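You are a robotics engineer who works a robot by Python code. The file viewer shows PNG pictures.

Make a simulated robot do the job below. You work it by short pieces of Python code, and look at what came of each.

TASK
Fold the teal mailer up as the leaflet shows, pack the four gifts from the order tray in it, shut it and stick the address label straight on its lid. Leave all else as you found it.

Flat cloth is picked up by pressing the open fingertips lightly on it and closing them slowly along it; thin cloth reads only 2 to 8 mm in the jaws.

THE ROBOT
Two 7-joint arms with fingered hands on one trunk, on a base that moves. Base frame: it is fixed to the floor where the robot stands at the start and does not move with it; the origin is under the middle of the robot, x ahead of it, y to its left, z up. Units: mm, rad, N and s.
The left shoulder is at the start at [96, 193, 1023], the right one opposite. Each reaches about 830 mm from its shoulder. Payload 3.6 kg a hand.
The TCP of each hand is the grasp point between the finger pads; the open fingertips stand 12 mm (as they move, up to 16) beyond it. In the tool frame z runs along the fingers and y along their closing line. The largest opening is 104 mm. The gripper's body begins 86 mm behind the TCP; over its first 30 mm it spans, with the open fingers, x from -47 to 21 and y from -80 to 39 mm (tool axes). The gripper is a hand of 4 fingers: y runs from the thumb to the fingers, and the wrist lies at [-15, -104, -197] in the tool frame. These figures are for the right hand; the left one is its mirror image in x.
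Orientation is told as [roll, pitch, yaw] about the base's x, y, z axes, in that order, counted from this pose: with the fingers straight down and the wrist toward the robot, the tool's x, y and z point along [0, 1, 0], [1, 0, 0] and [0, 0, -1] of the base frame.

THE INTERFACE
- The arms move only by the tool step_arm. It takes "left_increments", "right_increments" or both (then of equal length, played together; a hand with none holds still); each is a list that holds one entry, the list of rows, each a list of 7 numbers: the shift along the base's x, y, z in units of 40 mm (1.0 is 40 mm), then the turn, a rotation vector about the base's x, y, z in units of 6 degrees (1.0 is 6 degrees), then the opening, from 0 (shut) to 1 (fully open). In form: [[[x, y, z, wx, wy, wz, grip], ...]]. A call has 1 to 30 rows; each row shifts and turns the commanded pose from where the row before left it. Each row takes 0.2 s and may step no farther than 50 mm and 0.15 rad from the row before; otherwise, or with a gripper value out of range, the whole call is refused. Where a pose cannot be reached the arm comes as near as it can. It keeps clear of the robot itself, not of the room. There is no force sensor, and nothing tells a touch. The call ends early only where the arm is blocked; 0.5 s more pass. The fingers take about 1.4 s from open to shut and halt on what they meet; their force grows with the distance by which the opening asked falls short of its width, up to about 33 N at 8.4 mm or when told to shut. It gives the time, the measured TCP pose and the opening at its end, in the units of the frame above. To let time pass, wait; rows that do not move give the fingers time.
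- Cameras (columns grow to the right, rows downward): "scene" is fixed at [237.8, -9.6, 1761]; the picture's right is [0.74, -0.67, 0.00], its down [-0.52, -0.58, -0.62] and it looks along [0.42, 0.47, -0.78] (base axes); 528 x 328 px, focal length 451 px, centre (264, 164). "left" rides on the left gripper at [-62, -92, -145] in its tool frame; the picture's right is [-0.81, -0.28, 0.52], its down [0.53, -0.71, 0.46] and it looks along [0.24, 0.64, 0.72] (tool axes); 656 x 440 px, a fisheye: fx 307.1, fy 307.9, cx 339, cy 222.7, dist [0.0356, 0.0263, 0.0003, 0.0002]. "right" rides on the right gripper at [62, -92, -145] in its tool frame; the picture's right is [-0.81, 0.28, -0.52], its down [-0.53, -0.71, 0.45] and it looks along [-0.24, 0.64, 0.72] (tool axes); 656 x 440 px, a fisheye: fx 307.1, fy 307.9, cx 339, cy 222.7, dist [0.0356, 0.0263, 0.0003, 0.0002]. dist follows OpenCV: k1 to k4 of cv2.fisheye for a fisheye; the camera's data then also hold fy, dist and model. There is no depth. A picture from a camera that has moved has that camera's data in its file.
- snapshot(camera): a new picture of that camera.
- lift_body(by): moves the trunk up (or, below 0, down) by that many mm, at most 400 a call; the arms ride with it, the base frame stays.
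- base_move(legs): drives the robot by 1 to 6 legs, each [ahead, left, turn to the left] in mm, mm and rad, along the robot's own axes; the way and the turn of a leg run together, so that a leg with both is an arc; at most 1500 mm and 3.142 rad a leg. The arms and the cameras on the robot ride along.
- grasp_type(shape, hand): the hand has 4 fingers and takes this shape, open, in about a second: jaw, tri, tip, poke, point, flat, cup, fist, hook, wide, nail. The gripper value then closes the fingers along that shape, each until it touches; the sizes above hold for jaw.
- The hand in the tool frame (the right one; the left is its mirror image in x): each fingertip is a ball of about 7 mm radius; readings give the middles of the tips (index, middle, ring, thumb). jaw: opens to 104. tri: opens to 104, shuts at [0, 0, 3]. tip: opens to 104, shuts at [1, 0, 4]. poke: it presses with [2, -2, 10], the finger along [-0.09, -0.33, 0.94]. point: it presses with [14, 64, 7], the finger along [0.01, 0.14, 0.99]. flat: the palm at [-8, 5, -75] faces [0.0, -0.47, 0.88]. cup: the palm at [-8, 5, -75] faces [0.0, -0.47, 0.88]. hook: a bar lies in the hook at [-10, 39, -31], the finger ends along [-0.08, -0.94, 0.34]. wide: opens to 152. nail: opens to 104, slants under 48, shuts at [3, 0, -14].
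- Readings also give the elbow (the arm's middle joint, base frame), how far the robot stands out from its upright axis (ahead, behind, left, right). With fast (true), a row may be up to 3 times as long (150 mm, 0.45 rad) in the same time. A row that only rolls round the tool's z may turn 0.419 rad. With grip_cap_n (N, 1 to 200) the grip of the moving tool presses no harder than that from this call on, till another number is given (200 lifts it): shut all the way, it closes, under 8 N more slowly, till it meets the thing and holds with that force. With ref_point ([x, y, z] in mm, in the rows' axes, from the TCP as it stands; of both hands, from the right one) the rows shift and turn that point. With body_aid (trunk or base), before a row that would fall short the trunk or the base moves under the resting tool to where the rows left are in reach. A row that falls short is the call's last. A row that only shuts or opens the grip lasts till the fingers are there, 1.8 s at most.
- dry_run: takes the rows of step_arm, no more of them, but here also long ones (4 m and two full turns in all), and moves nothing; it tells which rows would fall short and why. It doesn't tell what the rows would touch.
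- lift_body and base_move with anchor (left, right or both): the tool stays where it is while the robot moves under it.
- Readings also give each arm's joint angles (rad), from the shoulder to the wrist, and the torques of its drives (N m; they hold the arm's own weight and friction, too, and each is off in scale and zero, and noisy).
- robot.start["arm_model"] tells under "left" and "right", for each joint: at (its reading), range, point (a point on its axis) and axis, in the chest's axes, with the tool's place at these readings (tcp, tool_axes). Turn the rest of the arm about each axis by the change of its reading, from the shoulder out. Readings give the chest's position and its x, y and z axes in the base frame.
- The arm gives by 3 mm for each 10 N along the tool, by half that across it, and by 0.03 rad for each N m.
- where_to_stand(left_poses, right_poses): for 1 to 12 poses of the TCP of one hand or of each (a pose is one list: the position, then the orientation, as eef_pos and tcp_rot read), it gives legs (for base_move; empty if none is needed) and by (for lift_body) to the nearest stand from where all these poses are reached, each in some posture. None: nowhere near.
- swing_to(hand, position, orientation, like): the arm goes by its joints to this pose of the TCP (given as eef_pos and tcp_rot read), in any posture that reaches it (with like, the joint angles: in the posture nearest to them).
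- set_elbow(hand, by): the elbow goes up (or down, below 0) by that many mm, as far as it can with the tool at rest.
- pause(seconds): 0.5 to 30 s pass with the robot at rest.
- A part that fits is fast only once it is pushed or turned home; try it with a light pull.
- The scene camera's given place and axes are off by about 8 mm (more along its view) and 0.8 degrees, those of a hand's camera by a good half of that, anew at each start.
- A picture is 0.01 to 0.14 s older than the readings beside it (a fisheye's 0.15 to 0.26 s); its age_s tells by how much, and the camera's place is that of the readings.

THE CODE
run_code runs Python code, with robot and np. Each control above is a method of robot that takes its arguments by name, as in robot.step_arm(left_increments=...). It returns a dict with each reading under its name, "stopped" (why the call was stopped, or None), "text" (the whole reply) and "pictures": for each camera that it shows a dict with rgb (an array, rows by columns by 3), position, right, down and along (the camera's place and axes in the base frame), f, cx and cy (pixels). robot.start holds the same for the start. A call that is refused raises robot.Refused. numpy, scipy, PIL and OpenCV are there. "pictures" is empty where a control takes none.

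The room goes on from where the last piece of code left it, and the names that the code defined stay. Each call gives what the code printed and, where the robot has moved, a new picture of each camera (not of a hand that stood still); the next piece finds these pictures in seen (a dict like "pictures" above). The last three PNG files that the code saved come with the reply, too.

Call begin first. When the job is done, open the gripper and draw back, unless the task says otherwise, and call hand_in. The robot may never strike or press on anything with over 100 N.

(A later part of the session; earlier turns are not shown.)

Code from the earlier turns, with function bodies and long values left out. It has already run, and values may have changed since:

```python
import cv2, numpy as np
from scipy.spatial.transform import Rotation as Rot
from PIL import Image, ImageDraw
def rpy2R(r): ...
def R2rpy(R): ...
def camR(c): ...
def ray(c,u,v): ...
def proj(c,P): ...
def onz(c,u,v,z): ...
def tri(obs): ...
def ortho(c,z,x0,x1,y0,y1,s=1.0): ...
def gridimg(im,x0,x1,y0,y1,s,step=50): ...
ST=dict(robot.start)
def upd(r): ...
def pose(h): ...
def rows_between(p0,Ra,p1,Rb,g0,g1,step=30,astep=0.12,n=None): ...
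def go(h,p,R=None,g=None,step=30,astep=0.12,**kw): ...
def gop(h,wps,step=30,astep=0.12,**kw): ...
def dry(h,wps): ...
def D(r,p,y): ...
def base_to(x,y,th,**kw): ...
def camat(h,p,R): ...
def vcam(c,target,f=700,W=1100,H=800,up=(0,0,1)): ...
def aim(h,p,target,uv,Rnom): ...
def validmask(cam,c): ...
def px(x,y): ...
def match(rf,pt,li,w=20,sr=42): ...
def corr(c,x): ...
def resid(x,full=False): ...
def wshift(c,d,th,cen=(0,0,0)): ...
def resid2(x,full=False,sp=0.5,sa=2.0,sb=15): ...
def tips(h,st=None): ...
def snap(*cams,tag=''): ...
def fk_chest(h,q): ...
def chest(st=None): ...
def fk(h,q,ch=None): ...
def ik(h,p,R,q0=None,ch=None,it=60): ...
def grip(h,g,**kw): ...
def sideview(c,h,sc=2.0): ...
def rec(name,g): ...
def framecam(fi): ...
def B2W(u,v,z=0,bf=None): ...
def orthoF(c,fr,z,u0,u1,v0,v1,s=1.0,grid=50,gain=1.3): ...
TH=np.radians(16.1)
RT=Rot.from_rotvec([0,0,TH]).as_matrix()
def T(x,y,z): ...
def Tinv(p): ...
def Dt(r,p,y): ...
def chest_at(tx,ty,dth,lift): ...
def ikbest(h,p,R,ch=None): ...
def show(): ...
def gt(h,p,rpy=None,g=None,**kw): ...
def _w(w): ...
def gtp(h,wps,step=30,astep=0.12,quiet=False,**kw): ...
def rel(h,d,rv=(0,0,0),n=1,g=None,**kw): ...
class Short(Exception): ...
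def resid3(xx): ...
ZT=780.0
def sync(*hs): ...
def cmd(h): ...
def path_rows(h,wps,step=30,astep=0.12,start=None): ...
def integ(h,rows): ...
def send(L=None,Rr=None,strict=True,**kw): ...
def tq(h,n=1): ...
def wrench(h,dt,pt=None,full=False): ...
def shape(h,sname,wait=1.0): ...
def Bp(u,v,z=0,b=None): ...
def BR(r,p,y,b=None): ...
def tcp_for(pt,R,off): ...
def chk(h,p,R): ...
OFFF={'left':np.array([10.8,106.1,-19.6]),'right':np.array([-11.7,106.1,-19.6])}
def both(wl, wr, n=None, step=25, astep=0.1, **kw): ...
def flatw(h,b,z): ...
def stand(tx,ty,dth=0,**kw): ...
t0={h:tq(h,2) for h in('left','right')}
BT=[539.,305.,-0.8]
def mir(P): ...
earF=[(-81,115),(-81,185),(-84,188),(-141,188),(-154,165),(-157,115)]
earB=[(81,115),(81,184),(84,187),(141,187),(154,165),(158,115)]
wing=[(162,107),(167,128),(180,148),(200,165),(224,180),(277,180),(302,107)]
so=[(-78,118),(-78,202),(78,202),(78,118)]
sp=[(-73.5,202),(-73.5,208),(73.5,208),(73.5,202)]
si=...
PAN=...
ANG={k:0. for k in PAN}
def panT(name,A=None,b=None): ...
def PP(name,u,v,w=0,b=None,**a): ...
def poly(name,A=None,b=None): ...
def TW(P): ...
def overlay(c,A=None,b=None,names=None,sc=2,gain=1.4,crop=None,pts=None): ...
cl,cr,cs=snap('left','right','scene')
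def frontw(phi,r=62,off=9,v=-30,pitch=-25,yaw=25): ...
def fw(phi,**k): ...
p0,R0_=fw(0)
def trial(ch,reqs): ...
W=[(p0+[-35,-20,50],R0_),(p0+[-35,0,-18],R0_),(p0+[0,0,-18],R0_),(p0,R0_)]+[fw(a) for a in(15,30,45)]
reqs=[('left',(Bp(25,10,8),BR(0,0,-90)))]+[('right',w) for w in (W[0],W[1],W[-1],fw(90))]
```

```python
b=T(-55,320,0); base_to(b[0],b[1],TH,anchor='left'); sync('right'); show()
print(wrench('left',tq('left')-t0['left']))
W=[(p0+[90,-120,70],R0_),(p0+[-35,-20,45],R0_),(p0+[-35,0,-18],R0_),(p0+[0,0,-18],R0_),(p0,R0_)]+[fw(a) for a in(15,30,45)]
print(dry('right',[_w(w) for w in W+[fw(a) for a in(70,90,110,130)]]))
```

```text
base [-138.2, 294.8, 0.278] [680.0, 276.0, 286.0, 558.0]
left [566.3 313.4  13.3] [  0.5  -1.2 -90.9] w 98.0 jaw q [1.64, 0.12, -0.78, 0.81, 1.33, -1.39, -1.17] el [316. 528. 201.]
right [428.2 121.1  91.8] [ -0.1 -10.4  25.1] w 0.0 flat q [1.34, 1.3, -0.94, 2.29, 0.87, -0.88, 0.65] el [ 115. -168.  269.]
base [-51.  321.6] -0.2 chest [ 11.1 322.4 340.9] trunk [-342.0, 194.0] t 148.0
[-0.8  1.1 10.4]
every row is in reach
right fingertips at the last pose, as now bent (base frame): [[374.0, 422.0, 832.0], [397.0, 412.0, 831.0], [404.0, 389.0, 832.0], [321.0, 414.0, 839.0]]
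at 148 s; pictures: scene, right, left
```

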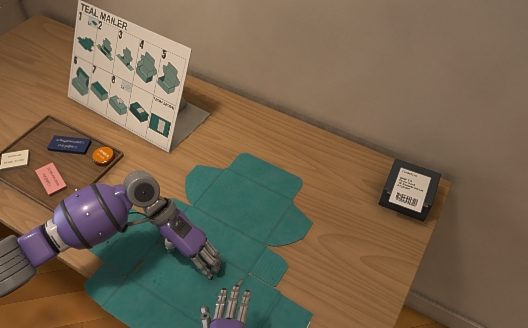

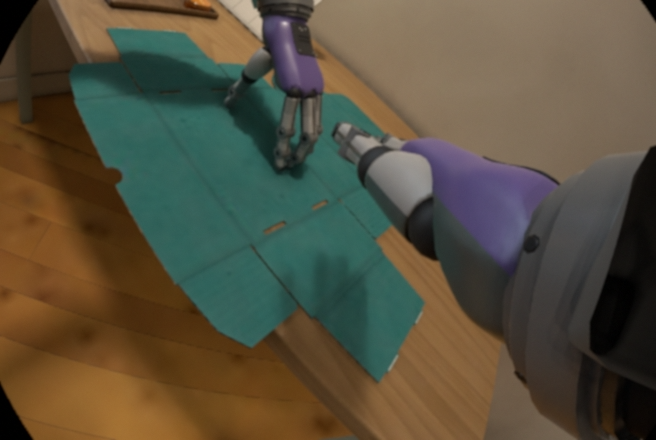

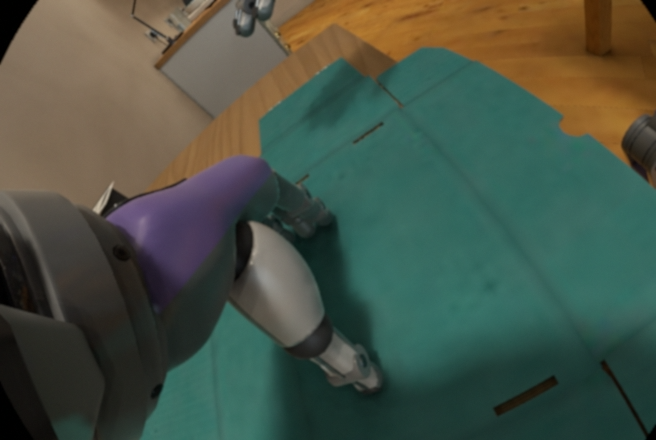

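```python
gtp('right',W[:3]); gtp('right',W[3:4],step=12)
t0['right']=tq('right',2)
gtp('right',W[4:],step=8)
print(wrench('right',tq('right',2)-t0['right'],tips('right')[1]),Tinv(tips('right')))
ANG['front']=45
cl,cr,cs=snap('left','right','scene'); overlay(cl).save('a.png')
```

```text
right at [ 296.1  267.9 -109.1] err [-0.1 -0.4 -2.3] aerr 0.4 w 0.0
right at [ 332.   267.3 -108.9] err [ 0.9 -1.  -2.1] aerr 0.5 w 0.0
right at [341.6 266.6 -44.5] err [-1.3 -1.5 -2.2] aerr 0.4 w 0.0
[-5.3 -2.3 -3.3] [[391.7 303.3  33. ]
 [411.6 287.4  33.2]
 [413.2 262.6  33.2]
 [339.1 309.9  27. ]]
at 157 s; pictures: scene, right, left, a.png
```

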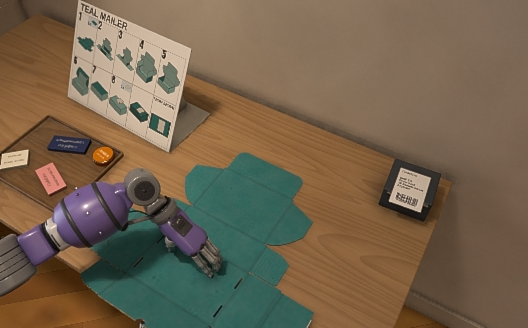

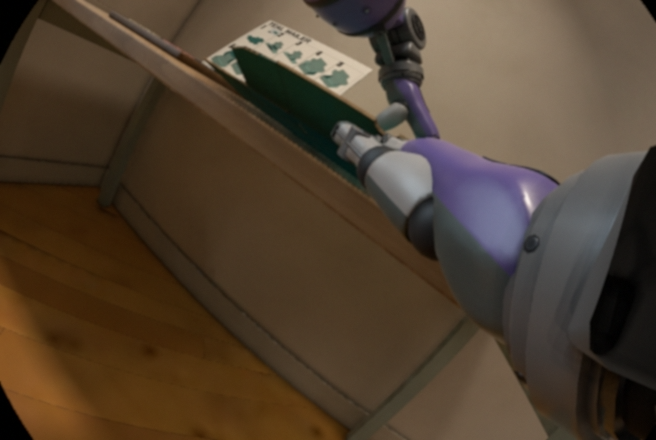

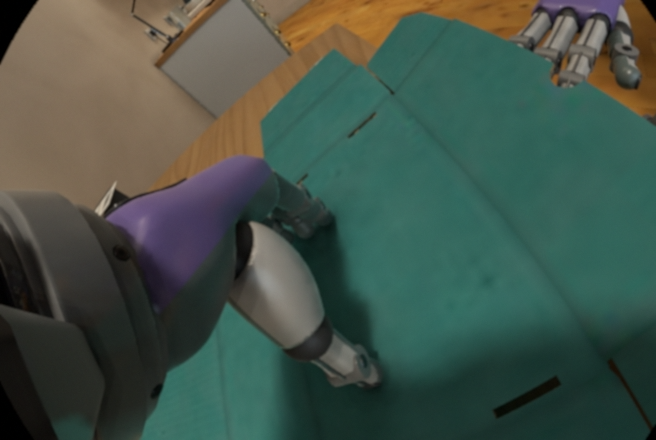

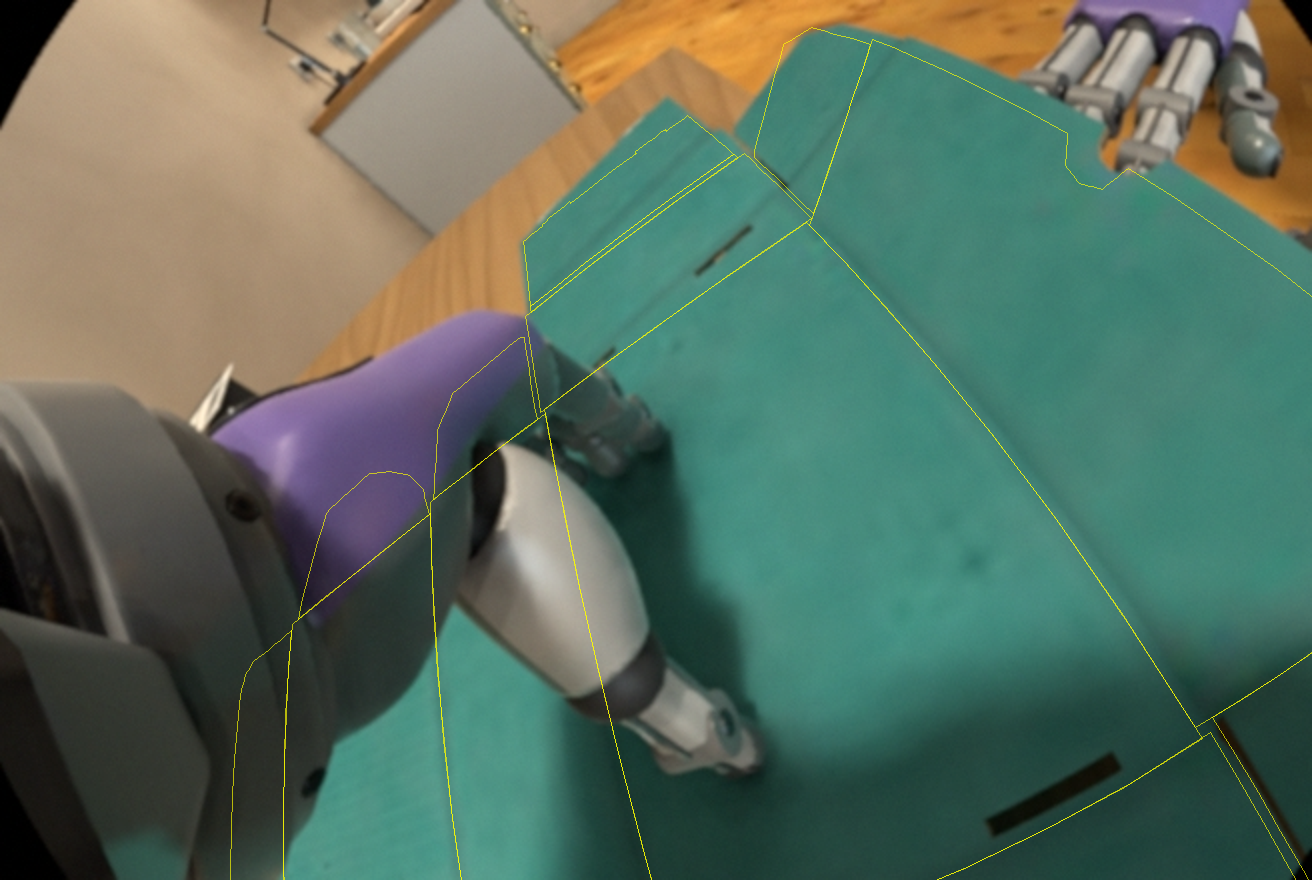

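```python
rel('left',[0,0,-4])
print(wrench('left',tq('left')-t0['left']))
gtp('right',[fw(a) for a in(60,75,90)],step=8)
print(wrench('right',tq('right',2)-t0['right'],tips('right')[1]),Tinv(tips('right')))
ANG['front']=90
cl,cr,cs=snap('left','right','scene'); overlay(cl).save('a.png')
```

```text
[-0.6  1.4 15.1]
right at [374.2 262.6  -9. ] err [-1.6 -1.2 -0.4] aerr 0.3 w 0.0
[-12.1  -4.7  -1.2] [[431.7 301.5  60.8]
 [452.3 284.8  74.4]
 [452.5 261.9  62. ]
 [378.8 308.1  59.6]]
at 163 s; pictures: scene, right, left, a.png
```

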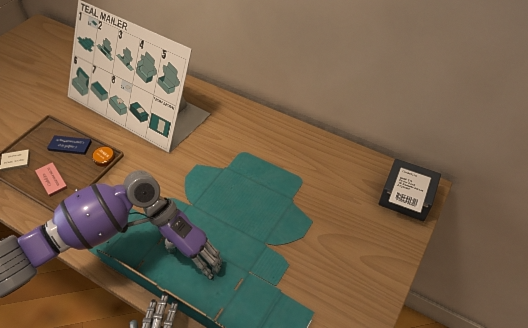

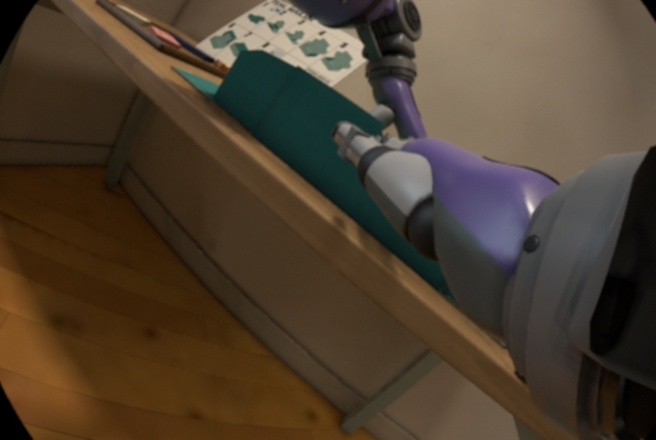

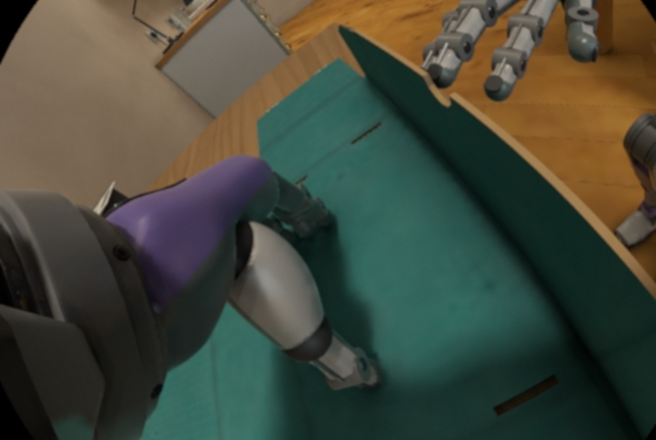

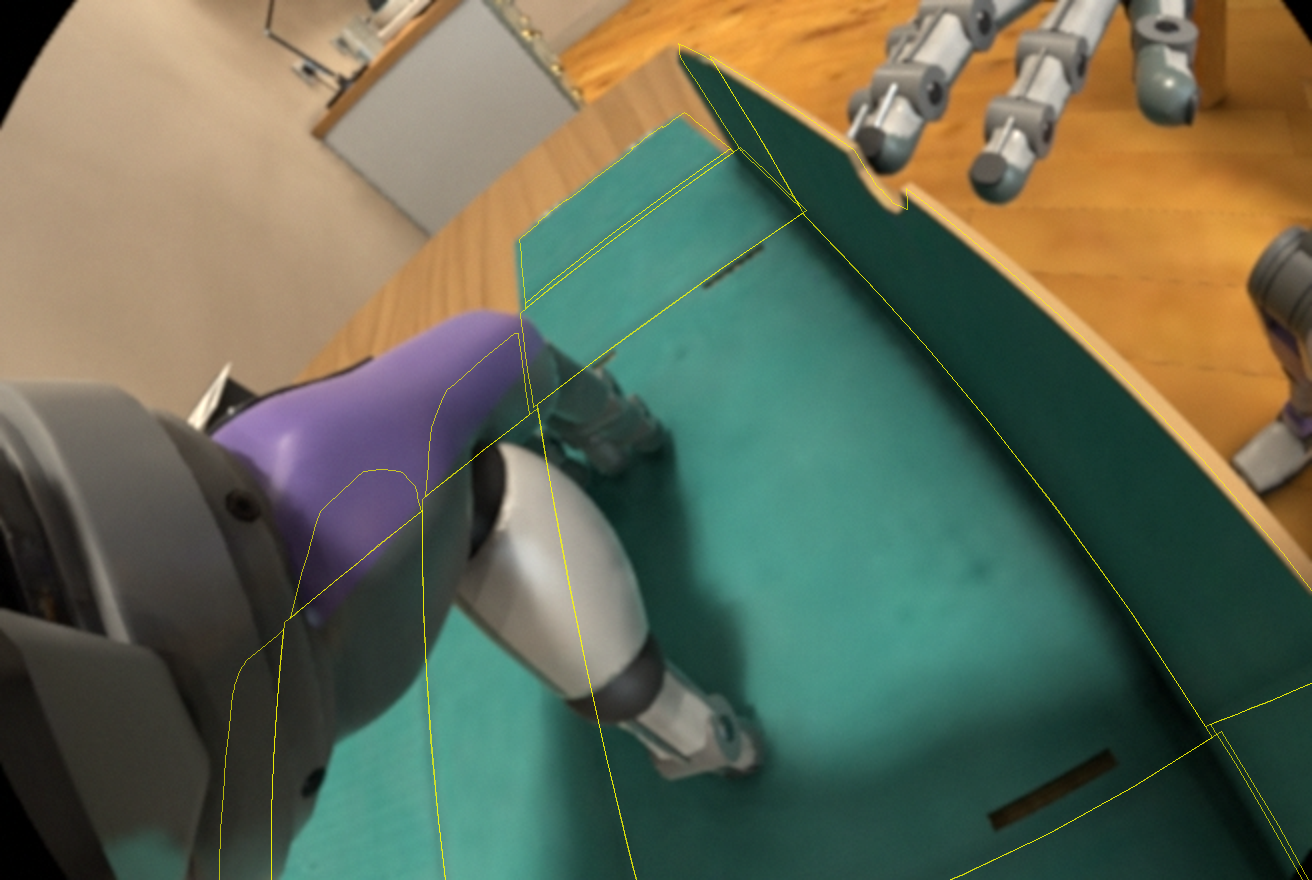

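```python
t1=tq('right',3)
gtp('right',[fw(a) for a in(80,)],step=8)
t2=tq('right',2); print(wrench('right',t1-t2,tips('right')[1]))
rel('right',[-45,0,0],n=3); t2=tq('right',2); print(wrench('right',t1-t2,tips('right')[1]))
cl,cr,cs=snap('left','right','scene')
def multi(c,name,angs,names=None,sc=2,gain=1.4,crop=None):
    I=overlay(c,names=[],sc=sc,gain=gain); d=ImageDraw.Draw(I,'RGBA')
    cols=[(255,255,0,200),(255,80,80,200),(80,160,255,200),(255,255,255,200),(255,0,255,200)]
    for a,col in zip(angs,cols):
        A=dict(ANG);A[name]=a
        for n in (names or [name]):
            P=poly(n,A); P=np.vstack([P,P[:1]]); Q=np.vstack([np.linspace(P[i],P[i+1],8) for i in range(len(P)-1)])
            d.line([tuple(q) for q in (proj(c,TW(Q))+0.5)*sc],fill=col,width=1)
    return I.crop([a*sc for a in crop]) if crop else I
multi(cl,'front',[50,60,70,80],['front','eFR']).save('a.png')
```

```text
right at [366.3 263.3 -15.8] err [-1.6 -1.8 -1.5] aerr 0.1 w 0.0
[-2.6 -0.8  0.4]
[-8.7 -3.2  0.7]
at 170 s; pictures: scene, right, a.png
```

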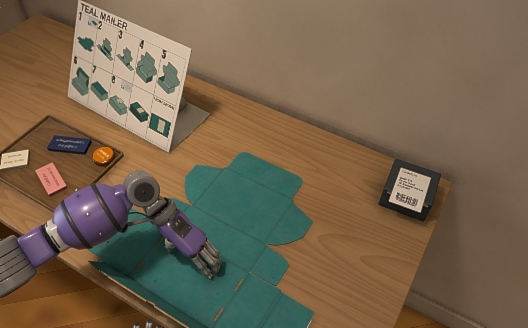

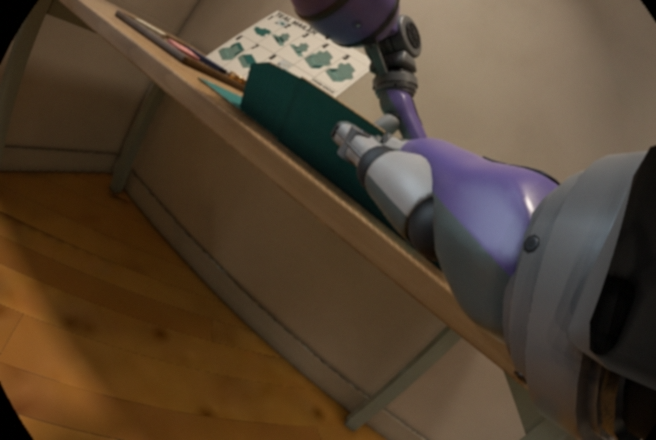

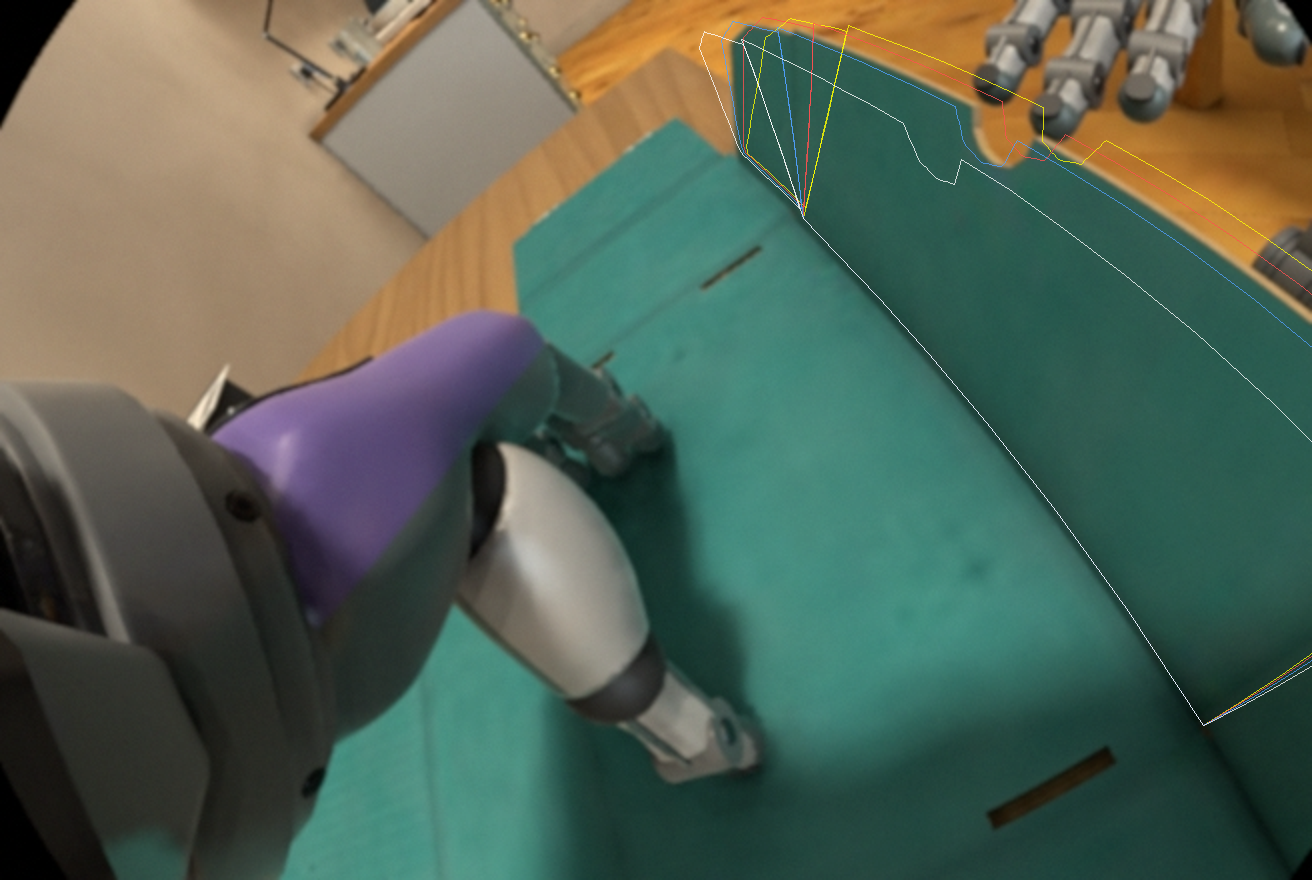

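```python
gtp('right',[fw(a) for a in(75,90,105,117)],step=8)
c1=snap('left'); multi(c1,'front',[110,115,120],['front','eFR']).save('b.png')
gtp('right',[fw(a) for a in(105,90,75)],step=12)
cl=snap('left'); multi(cl,'front',[80,85,90,95],['front','eFR']).save('a.png')
```

```text
right at [397.8 258.4  -3.4] err [-0.6 -2.  -1.2] aerr 0.4 w 0.0
right at [363.4 263.7 -19.4] err [-0.8 -2.1 -1.6] aerr 0.4 w 0.0
at 177 s; pictures: scene, right, b.png, a.png
```

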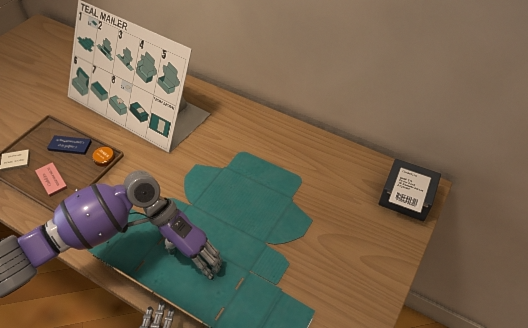

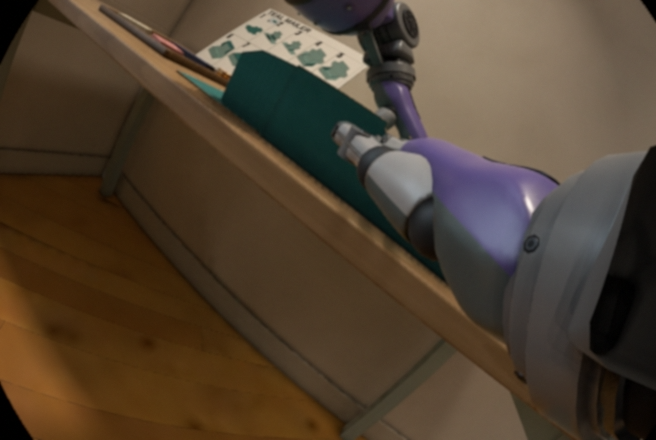

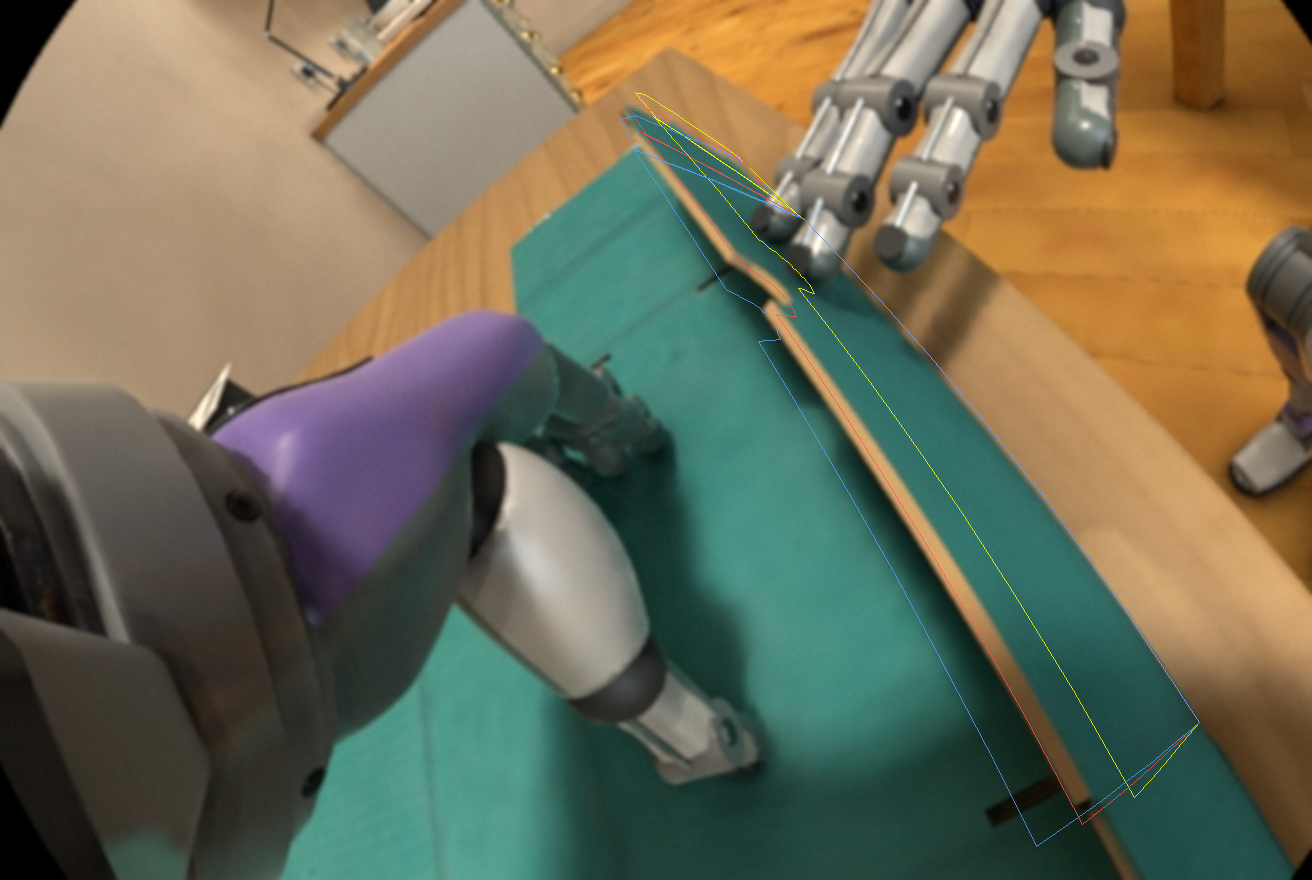

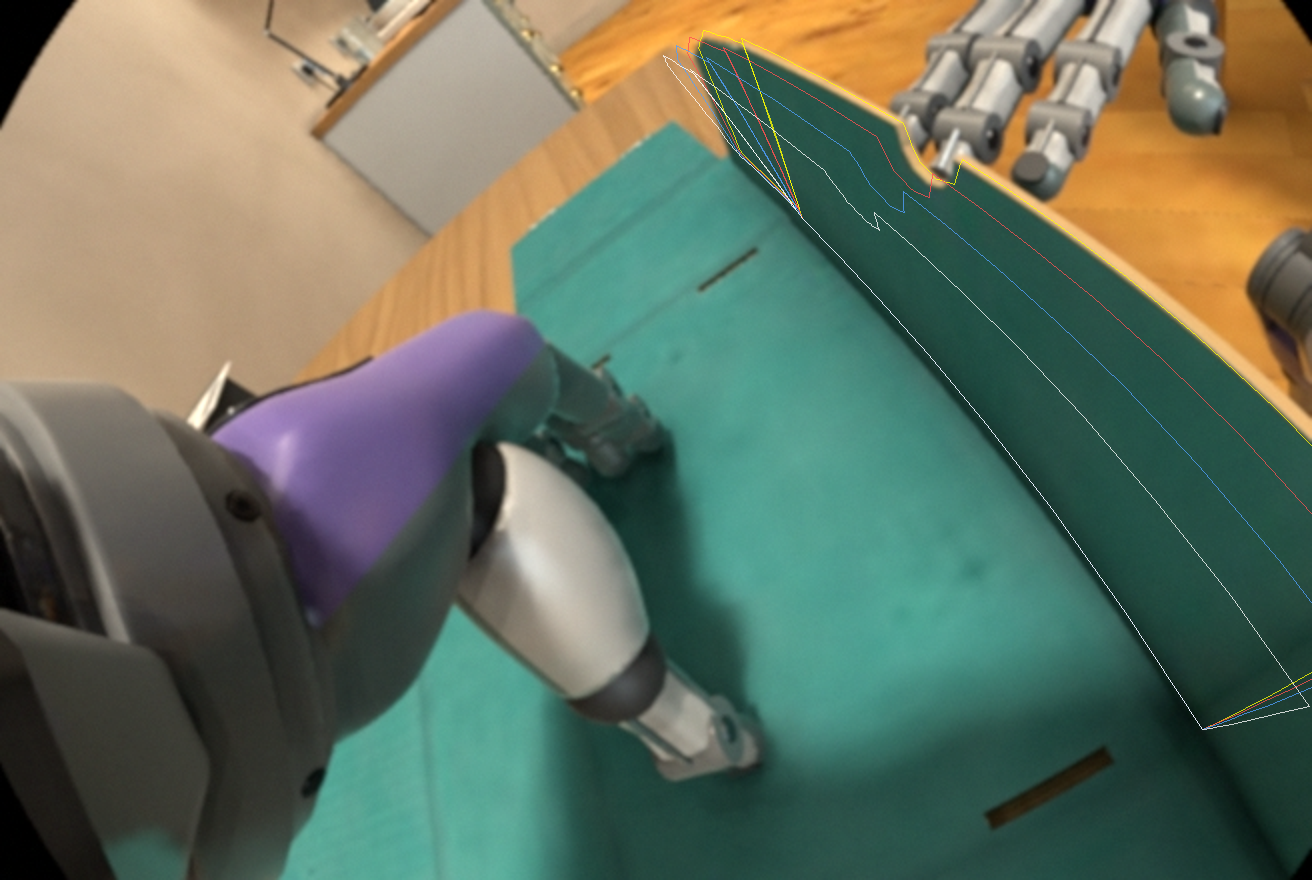

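```python
gtp('right',[fw(a) for a in(90,105,120,132)],step=8)
upd(robot.pause(seconds=3))
c1=snap('left'); multi(c1,'front',[125,130,135],['front','eFR']).save('b.png')
gtp('right',[fw(a) for a in(120,105,90,70)],step=12)
upd(robot.pause(seconds=2))
cl=snap('left'); multi(cl,'front',[80,85,90,95],['front','eFR']).save('a.png')
```

```text
right at [408.6 257.6  -6.5] err [-1.6 -1.3 -1.7] aerr 0.5 w 0.0
right at [361.1 264.6 -24.6] err [ 0.5 -1.9 -2.9] aerr 0.2 w 0.0
at 189 s; pictures: scene, right, b.png, a.png
```

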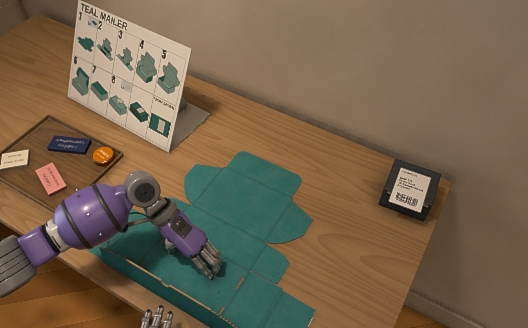

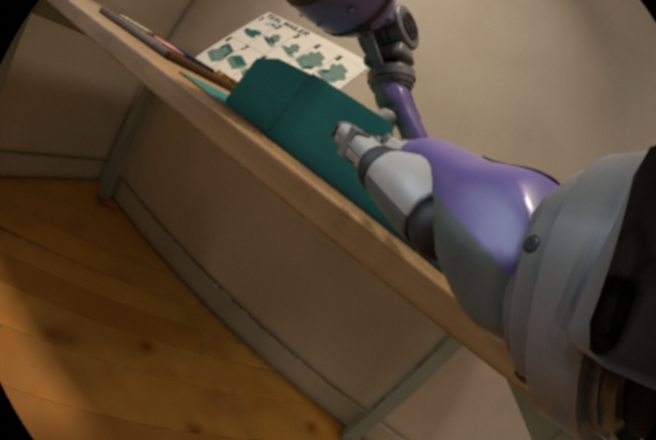

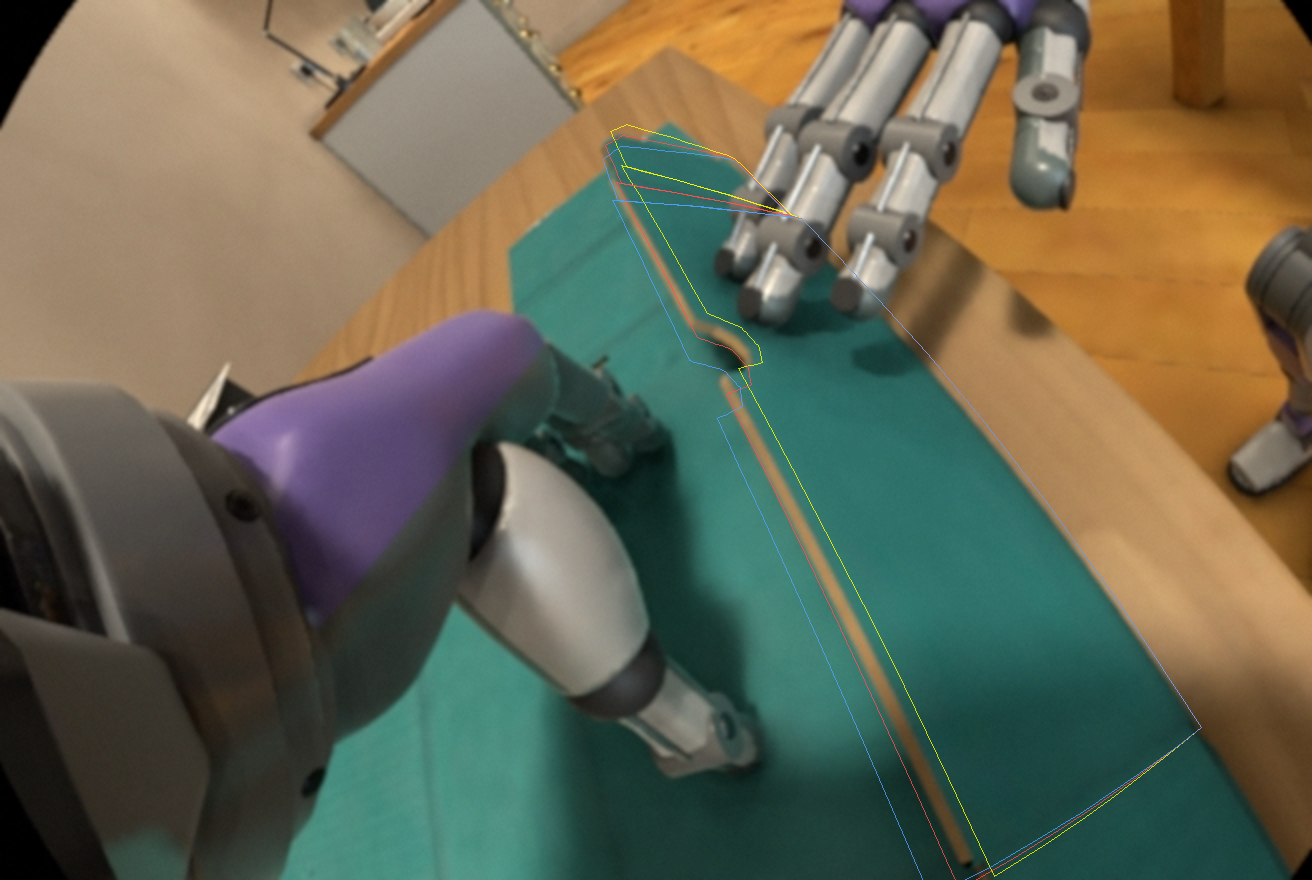

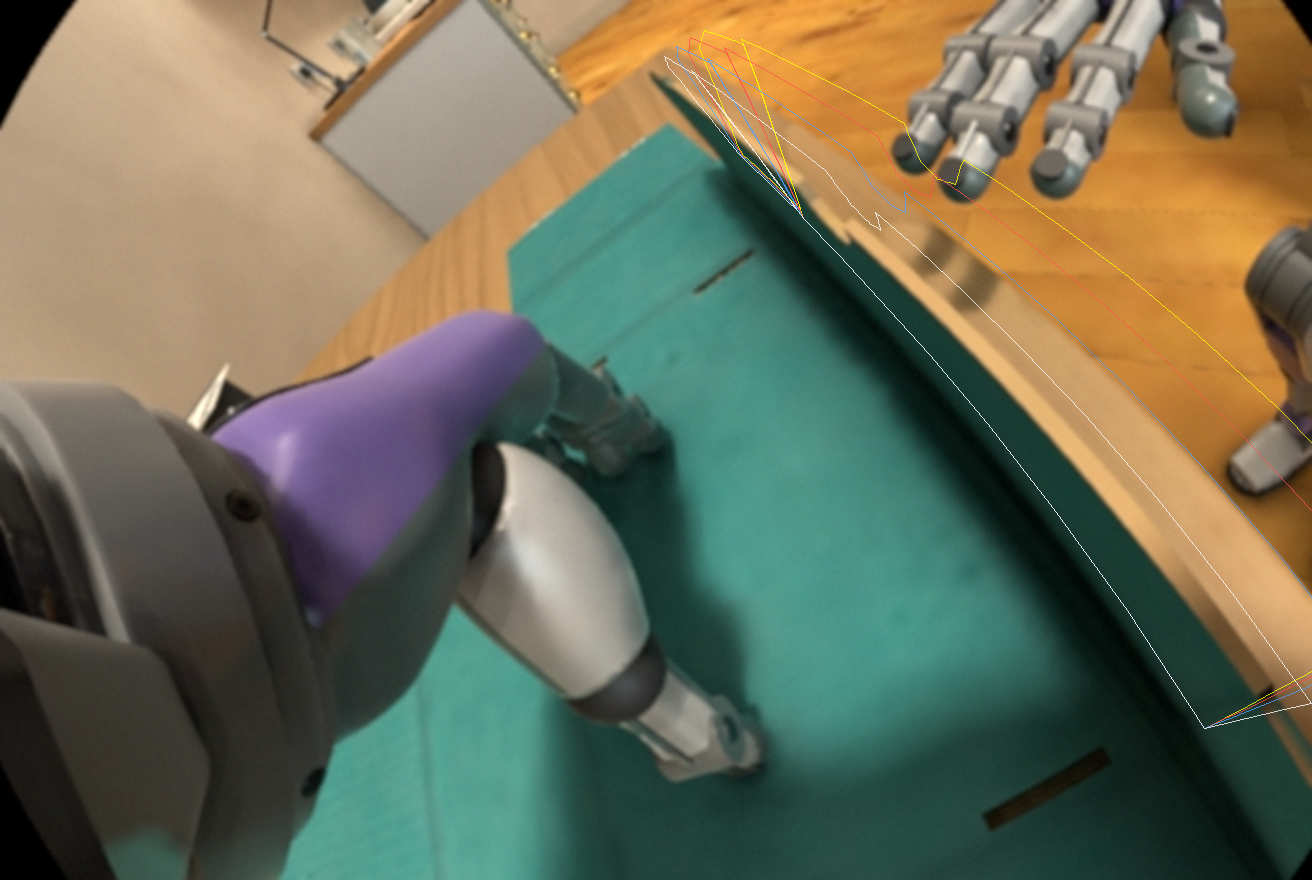

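```python
ANG['front']=97; BT=[541.5,305,-0.8]
p,_=cmd('right')
W=[(p+[-10,-60,30],),(p+[60,-200,110],(0,-30,30)),([560,40,130],(0,-10,50))]
print(dry('right',[_w(w) for w in W]))
gtp('right',W)
b=T(110,270,0); base_to(b[0],b[1],TH,anchor='left'); sync('right')
print(wrench('left',tq('left')-t0['left']))
shape('right','nail',0.5); grip('right',0.4); upd(robot.pause(seconds=1)); print(ST['right_fingertips'],ST['right_width'])
show(); print(chk('right',Bp(250,-170,5),BR(0,0,90)))
cl,cr,cs=snap('left','right','scene'); overlay(cl).save('a.png'); overlay(cs,sc=3).save('b.png')
```

```text
every row is in reach
right fingertips at the last pose, as now bent (base frame): [[553.0, 279.0, 948.0], [578.0, 280.0, 946.0], [594.0, 263.0, 948.0], [510.0, 251.0, 964.0]]
right at [559.   37.3 128. ] err [-1.  -2.7 -2. ] aerr 0.2 w 0.0
base [28.8, 291.2, 0.276] [706.0, 275.0, 413.0, 513.0]
[-0.5  0.5 12. ]
[[1.0, 28.5, -14.6], [-8.2, -3.7, -46.2], [-24.7, -7.3, -54.9], [1.9, -28.9, -14.7]] 42.3
left [566.4 312.   12.7] [  0.6  -1.4 -90.9] w 97.1 jaw q [1.21, 0.54, -0.72, 1.83, 1.3, -1.43, -0.73] el [376. 607. 126.]
right [720.1 -14.1 126.8] [  0.2 -10.   50. ] w 42.3 nail q [-0.47, 2.25, 0.56, 1.38, -0.19, 0.62, 1.84] el [ 377. -156.  419.]
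base [108.4 271.9] -0.3 chest [172.  270.2 343.5] trunk [-344.0, 192.0] t 204.1
right e26 a1 mg0.42 q[ 1.9  0.3 -1.3  0.5  2.  -1.3 -1.5]
at 205 s; pictures: scene, right, a.png, b.png
```

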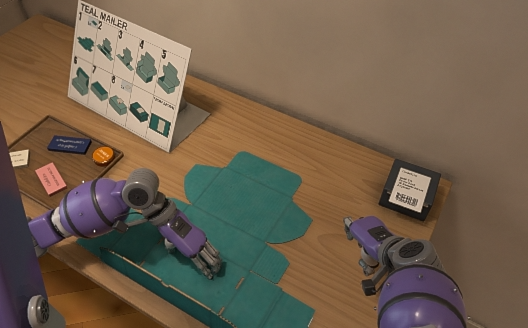

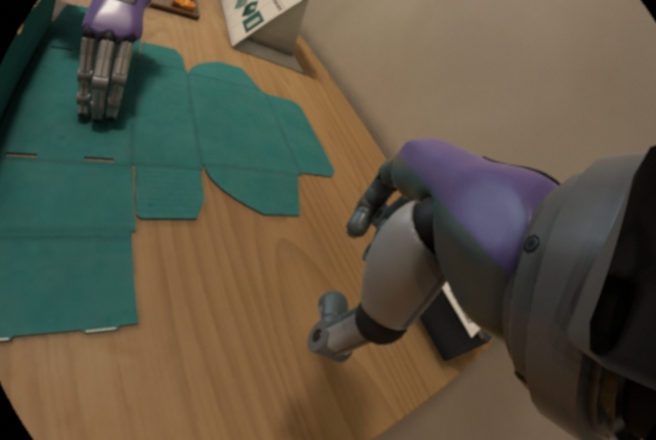

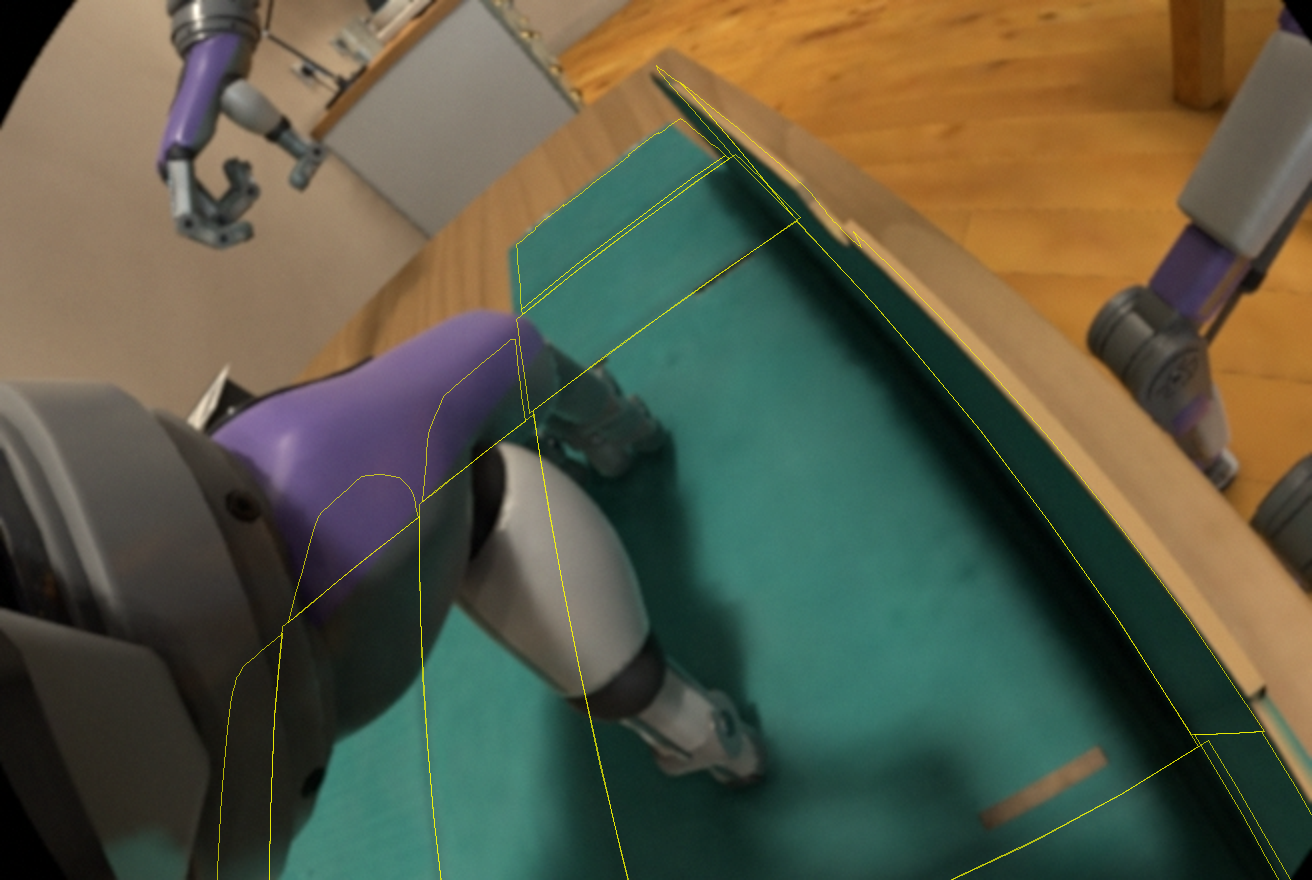

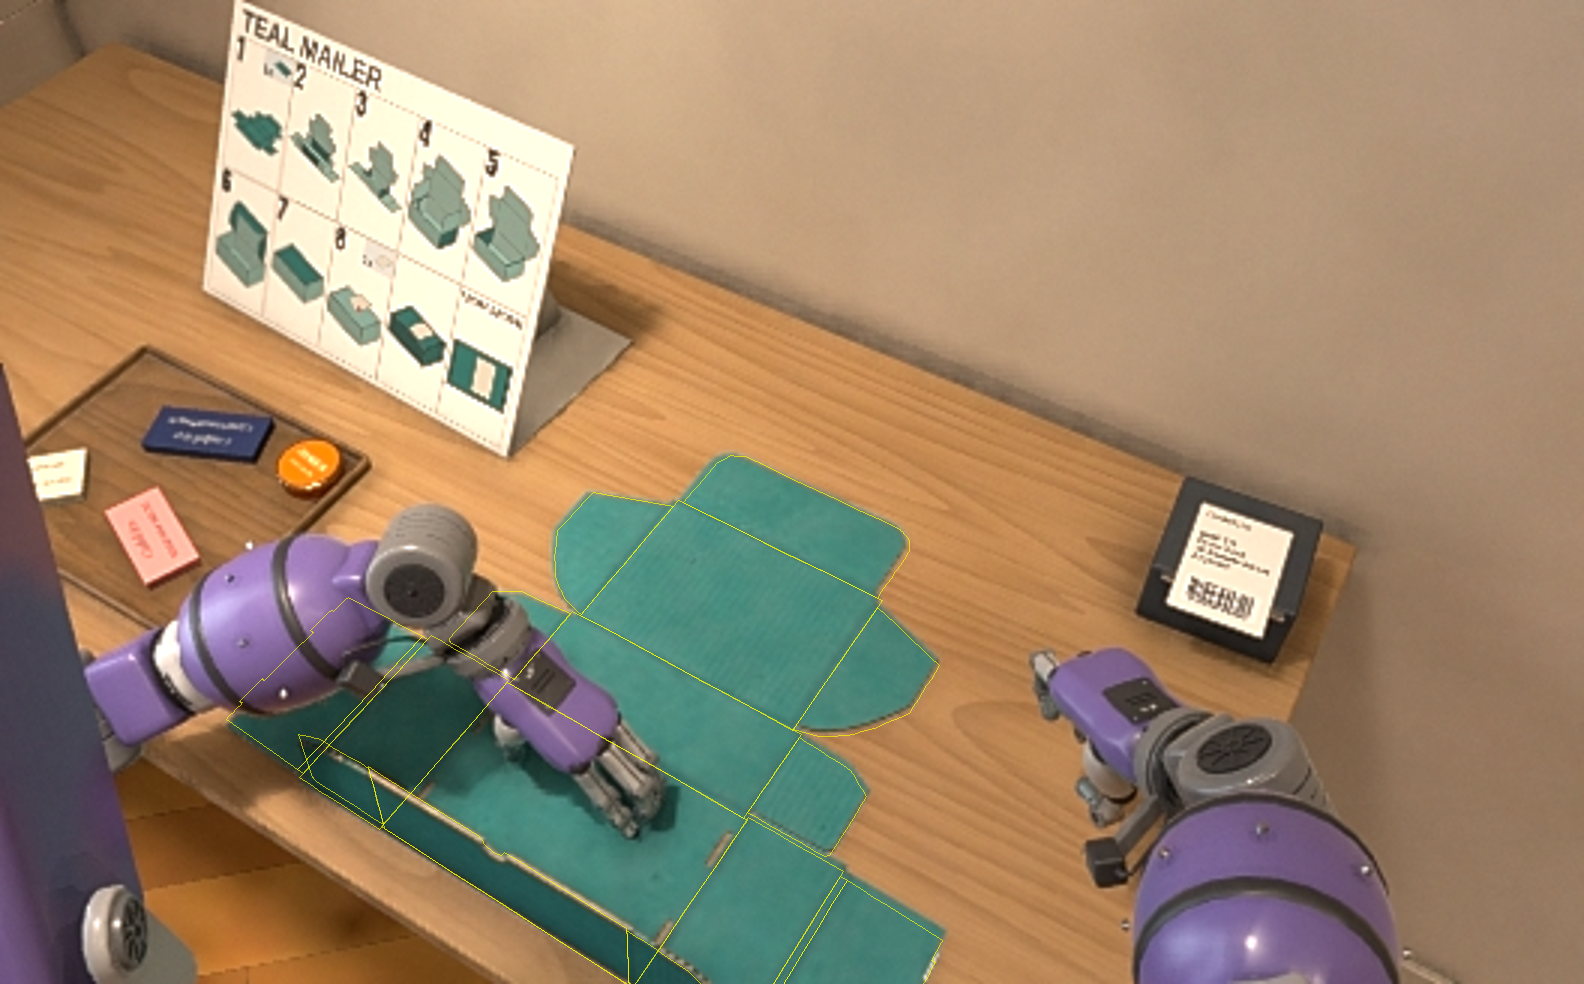

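```python
BT=[543,305,-0.8]
Rn=BR(0,-3,54)
W=[(Bp(205,-158,60),Rn),(Bp(205,-158,6),Rn)]
print(dry('right',[_w(w) for w in W]))
gtp('right',W); t0['right']=tq('right',2)
for z in(0,-3,-6,-8):
    gt('right',Bp(205,-158,z)); print(z,wrench('right',tq('right')-t0['right']),Tinv(tips('right'))[[0,3]].tolist())
cr,cl=snap('right','left'); overlay(cr,crop=(180,100,500,400),sc=3).save('a.png')
```

```text
every row is in reach
right fingertips at the last pose, as now bent (base frame): [[685.0, 371.0, 802.0], [683.0, 336.0, 833.0], [696.0, 327.0, 841.0], [665.0, 317.0, 800.0]]
right at [746.8 142.5   8. ] err [ 1.  -1.7  2. ] aerr 0.2 w 42.3
right at [745.5 142.4   1.7] err [-0.2 -1.7  1.7] aerr  w 42.3
0 [0.4 0.2 0.1] [[761.292982621469, 165.2074303652503, 17.817961780063115], [726.3027893213783, 119.79507169375664, 14.82062083951223]]
right at [745.3 143.5  -2. ] err [-0.4 -0.6  1. ] aerr  w 42.3
-3 [-0.3 -0.8  0.9] [[761.1581475208218, 166.2595074421661, 14.11796178006307], [726.031874804824, 120.95232354857765, 11.120620839512185]]
right at [745.  142.1  -4.7] err [-0.8 -2.1  1.3] aerr  w 42.3
-6 [0.2 0.3 0.2] [[760.8499003858345, 164.7818007069028, 11.418938453183841], [725.7236795795776, 119.47451713357415, 8.422496049922074]]
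right at [745.3 142.3  -5.2] err [-0.5 -1.9  2.8] aerr  w 42.3
-8 [-0.8 -0.6  4.2] [[760.0343760164693, 165.34303285411548, 10.425389989801374], [726.0246925248225, 119.66712992825678, 7.890962893683195]]
at 211 s; pictures: scene, right, left, a.png
```

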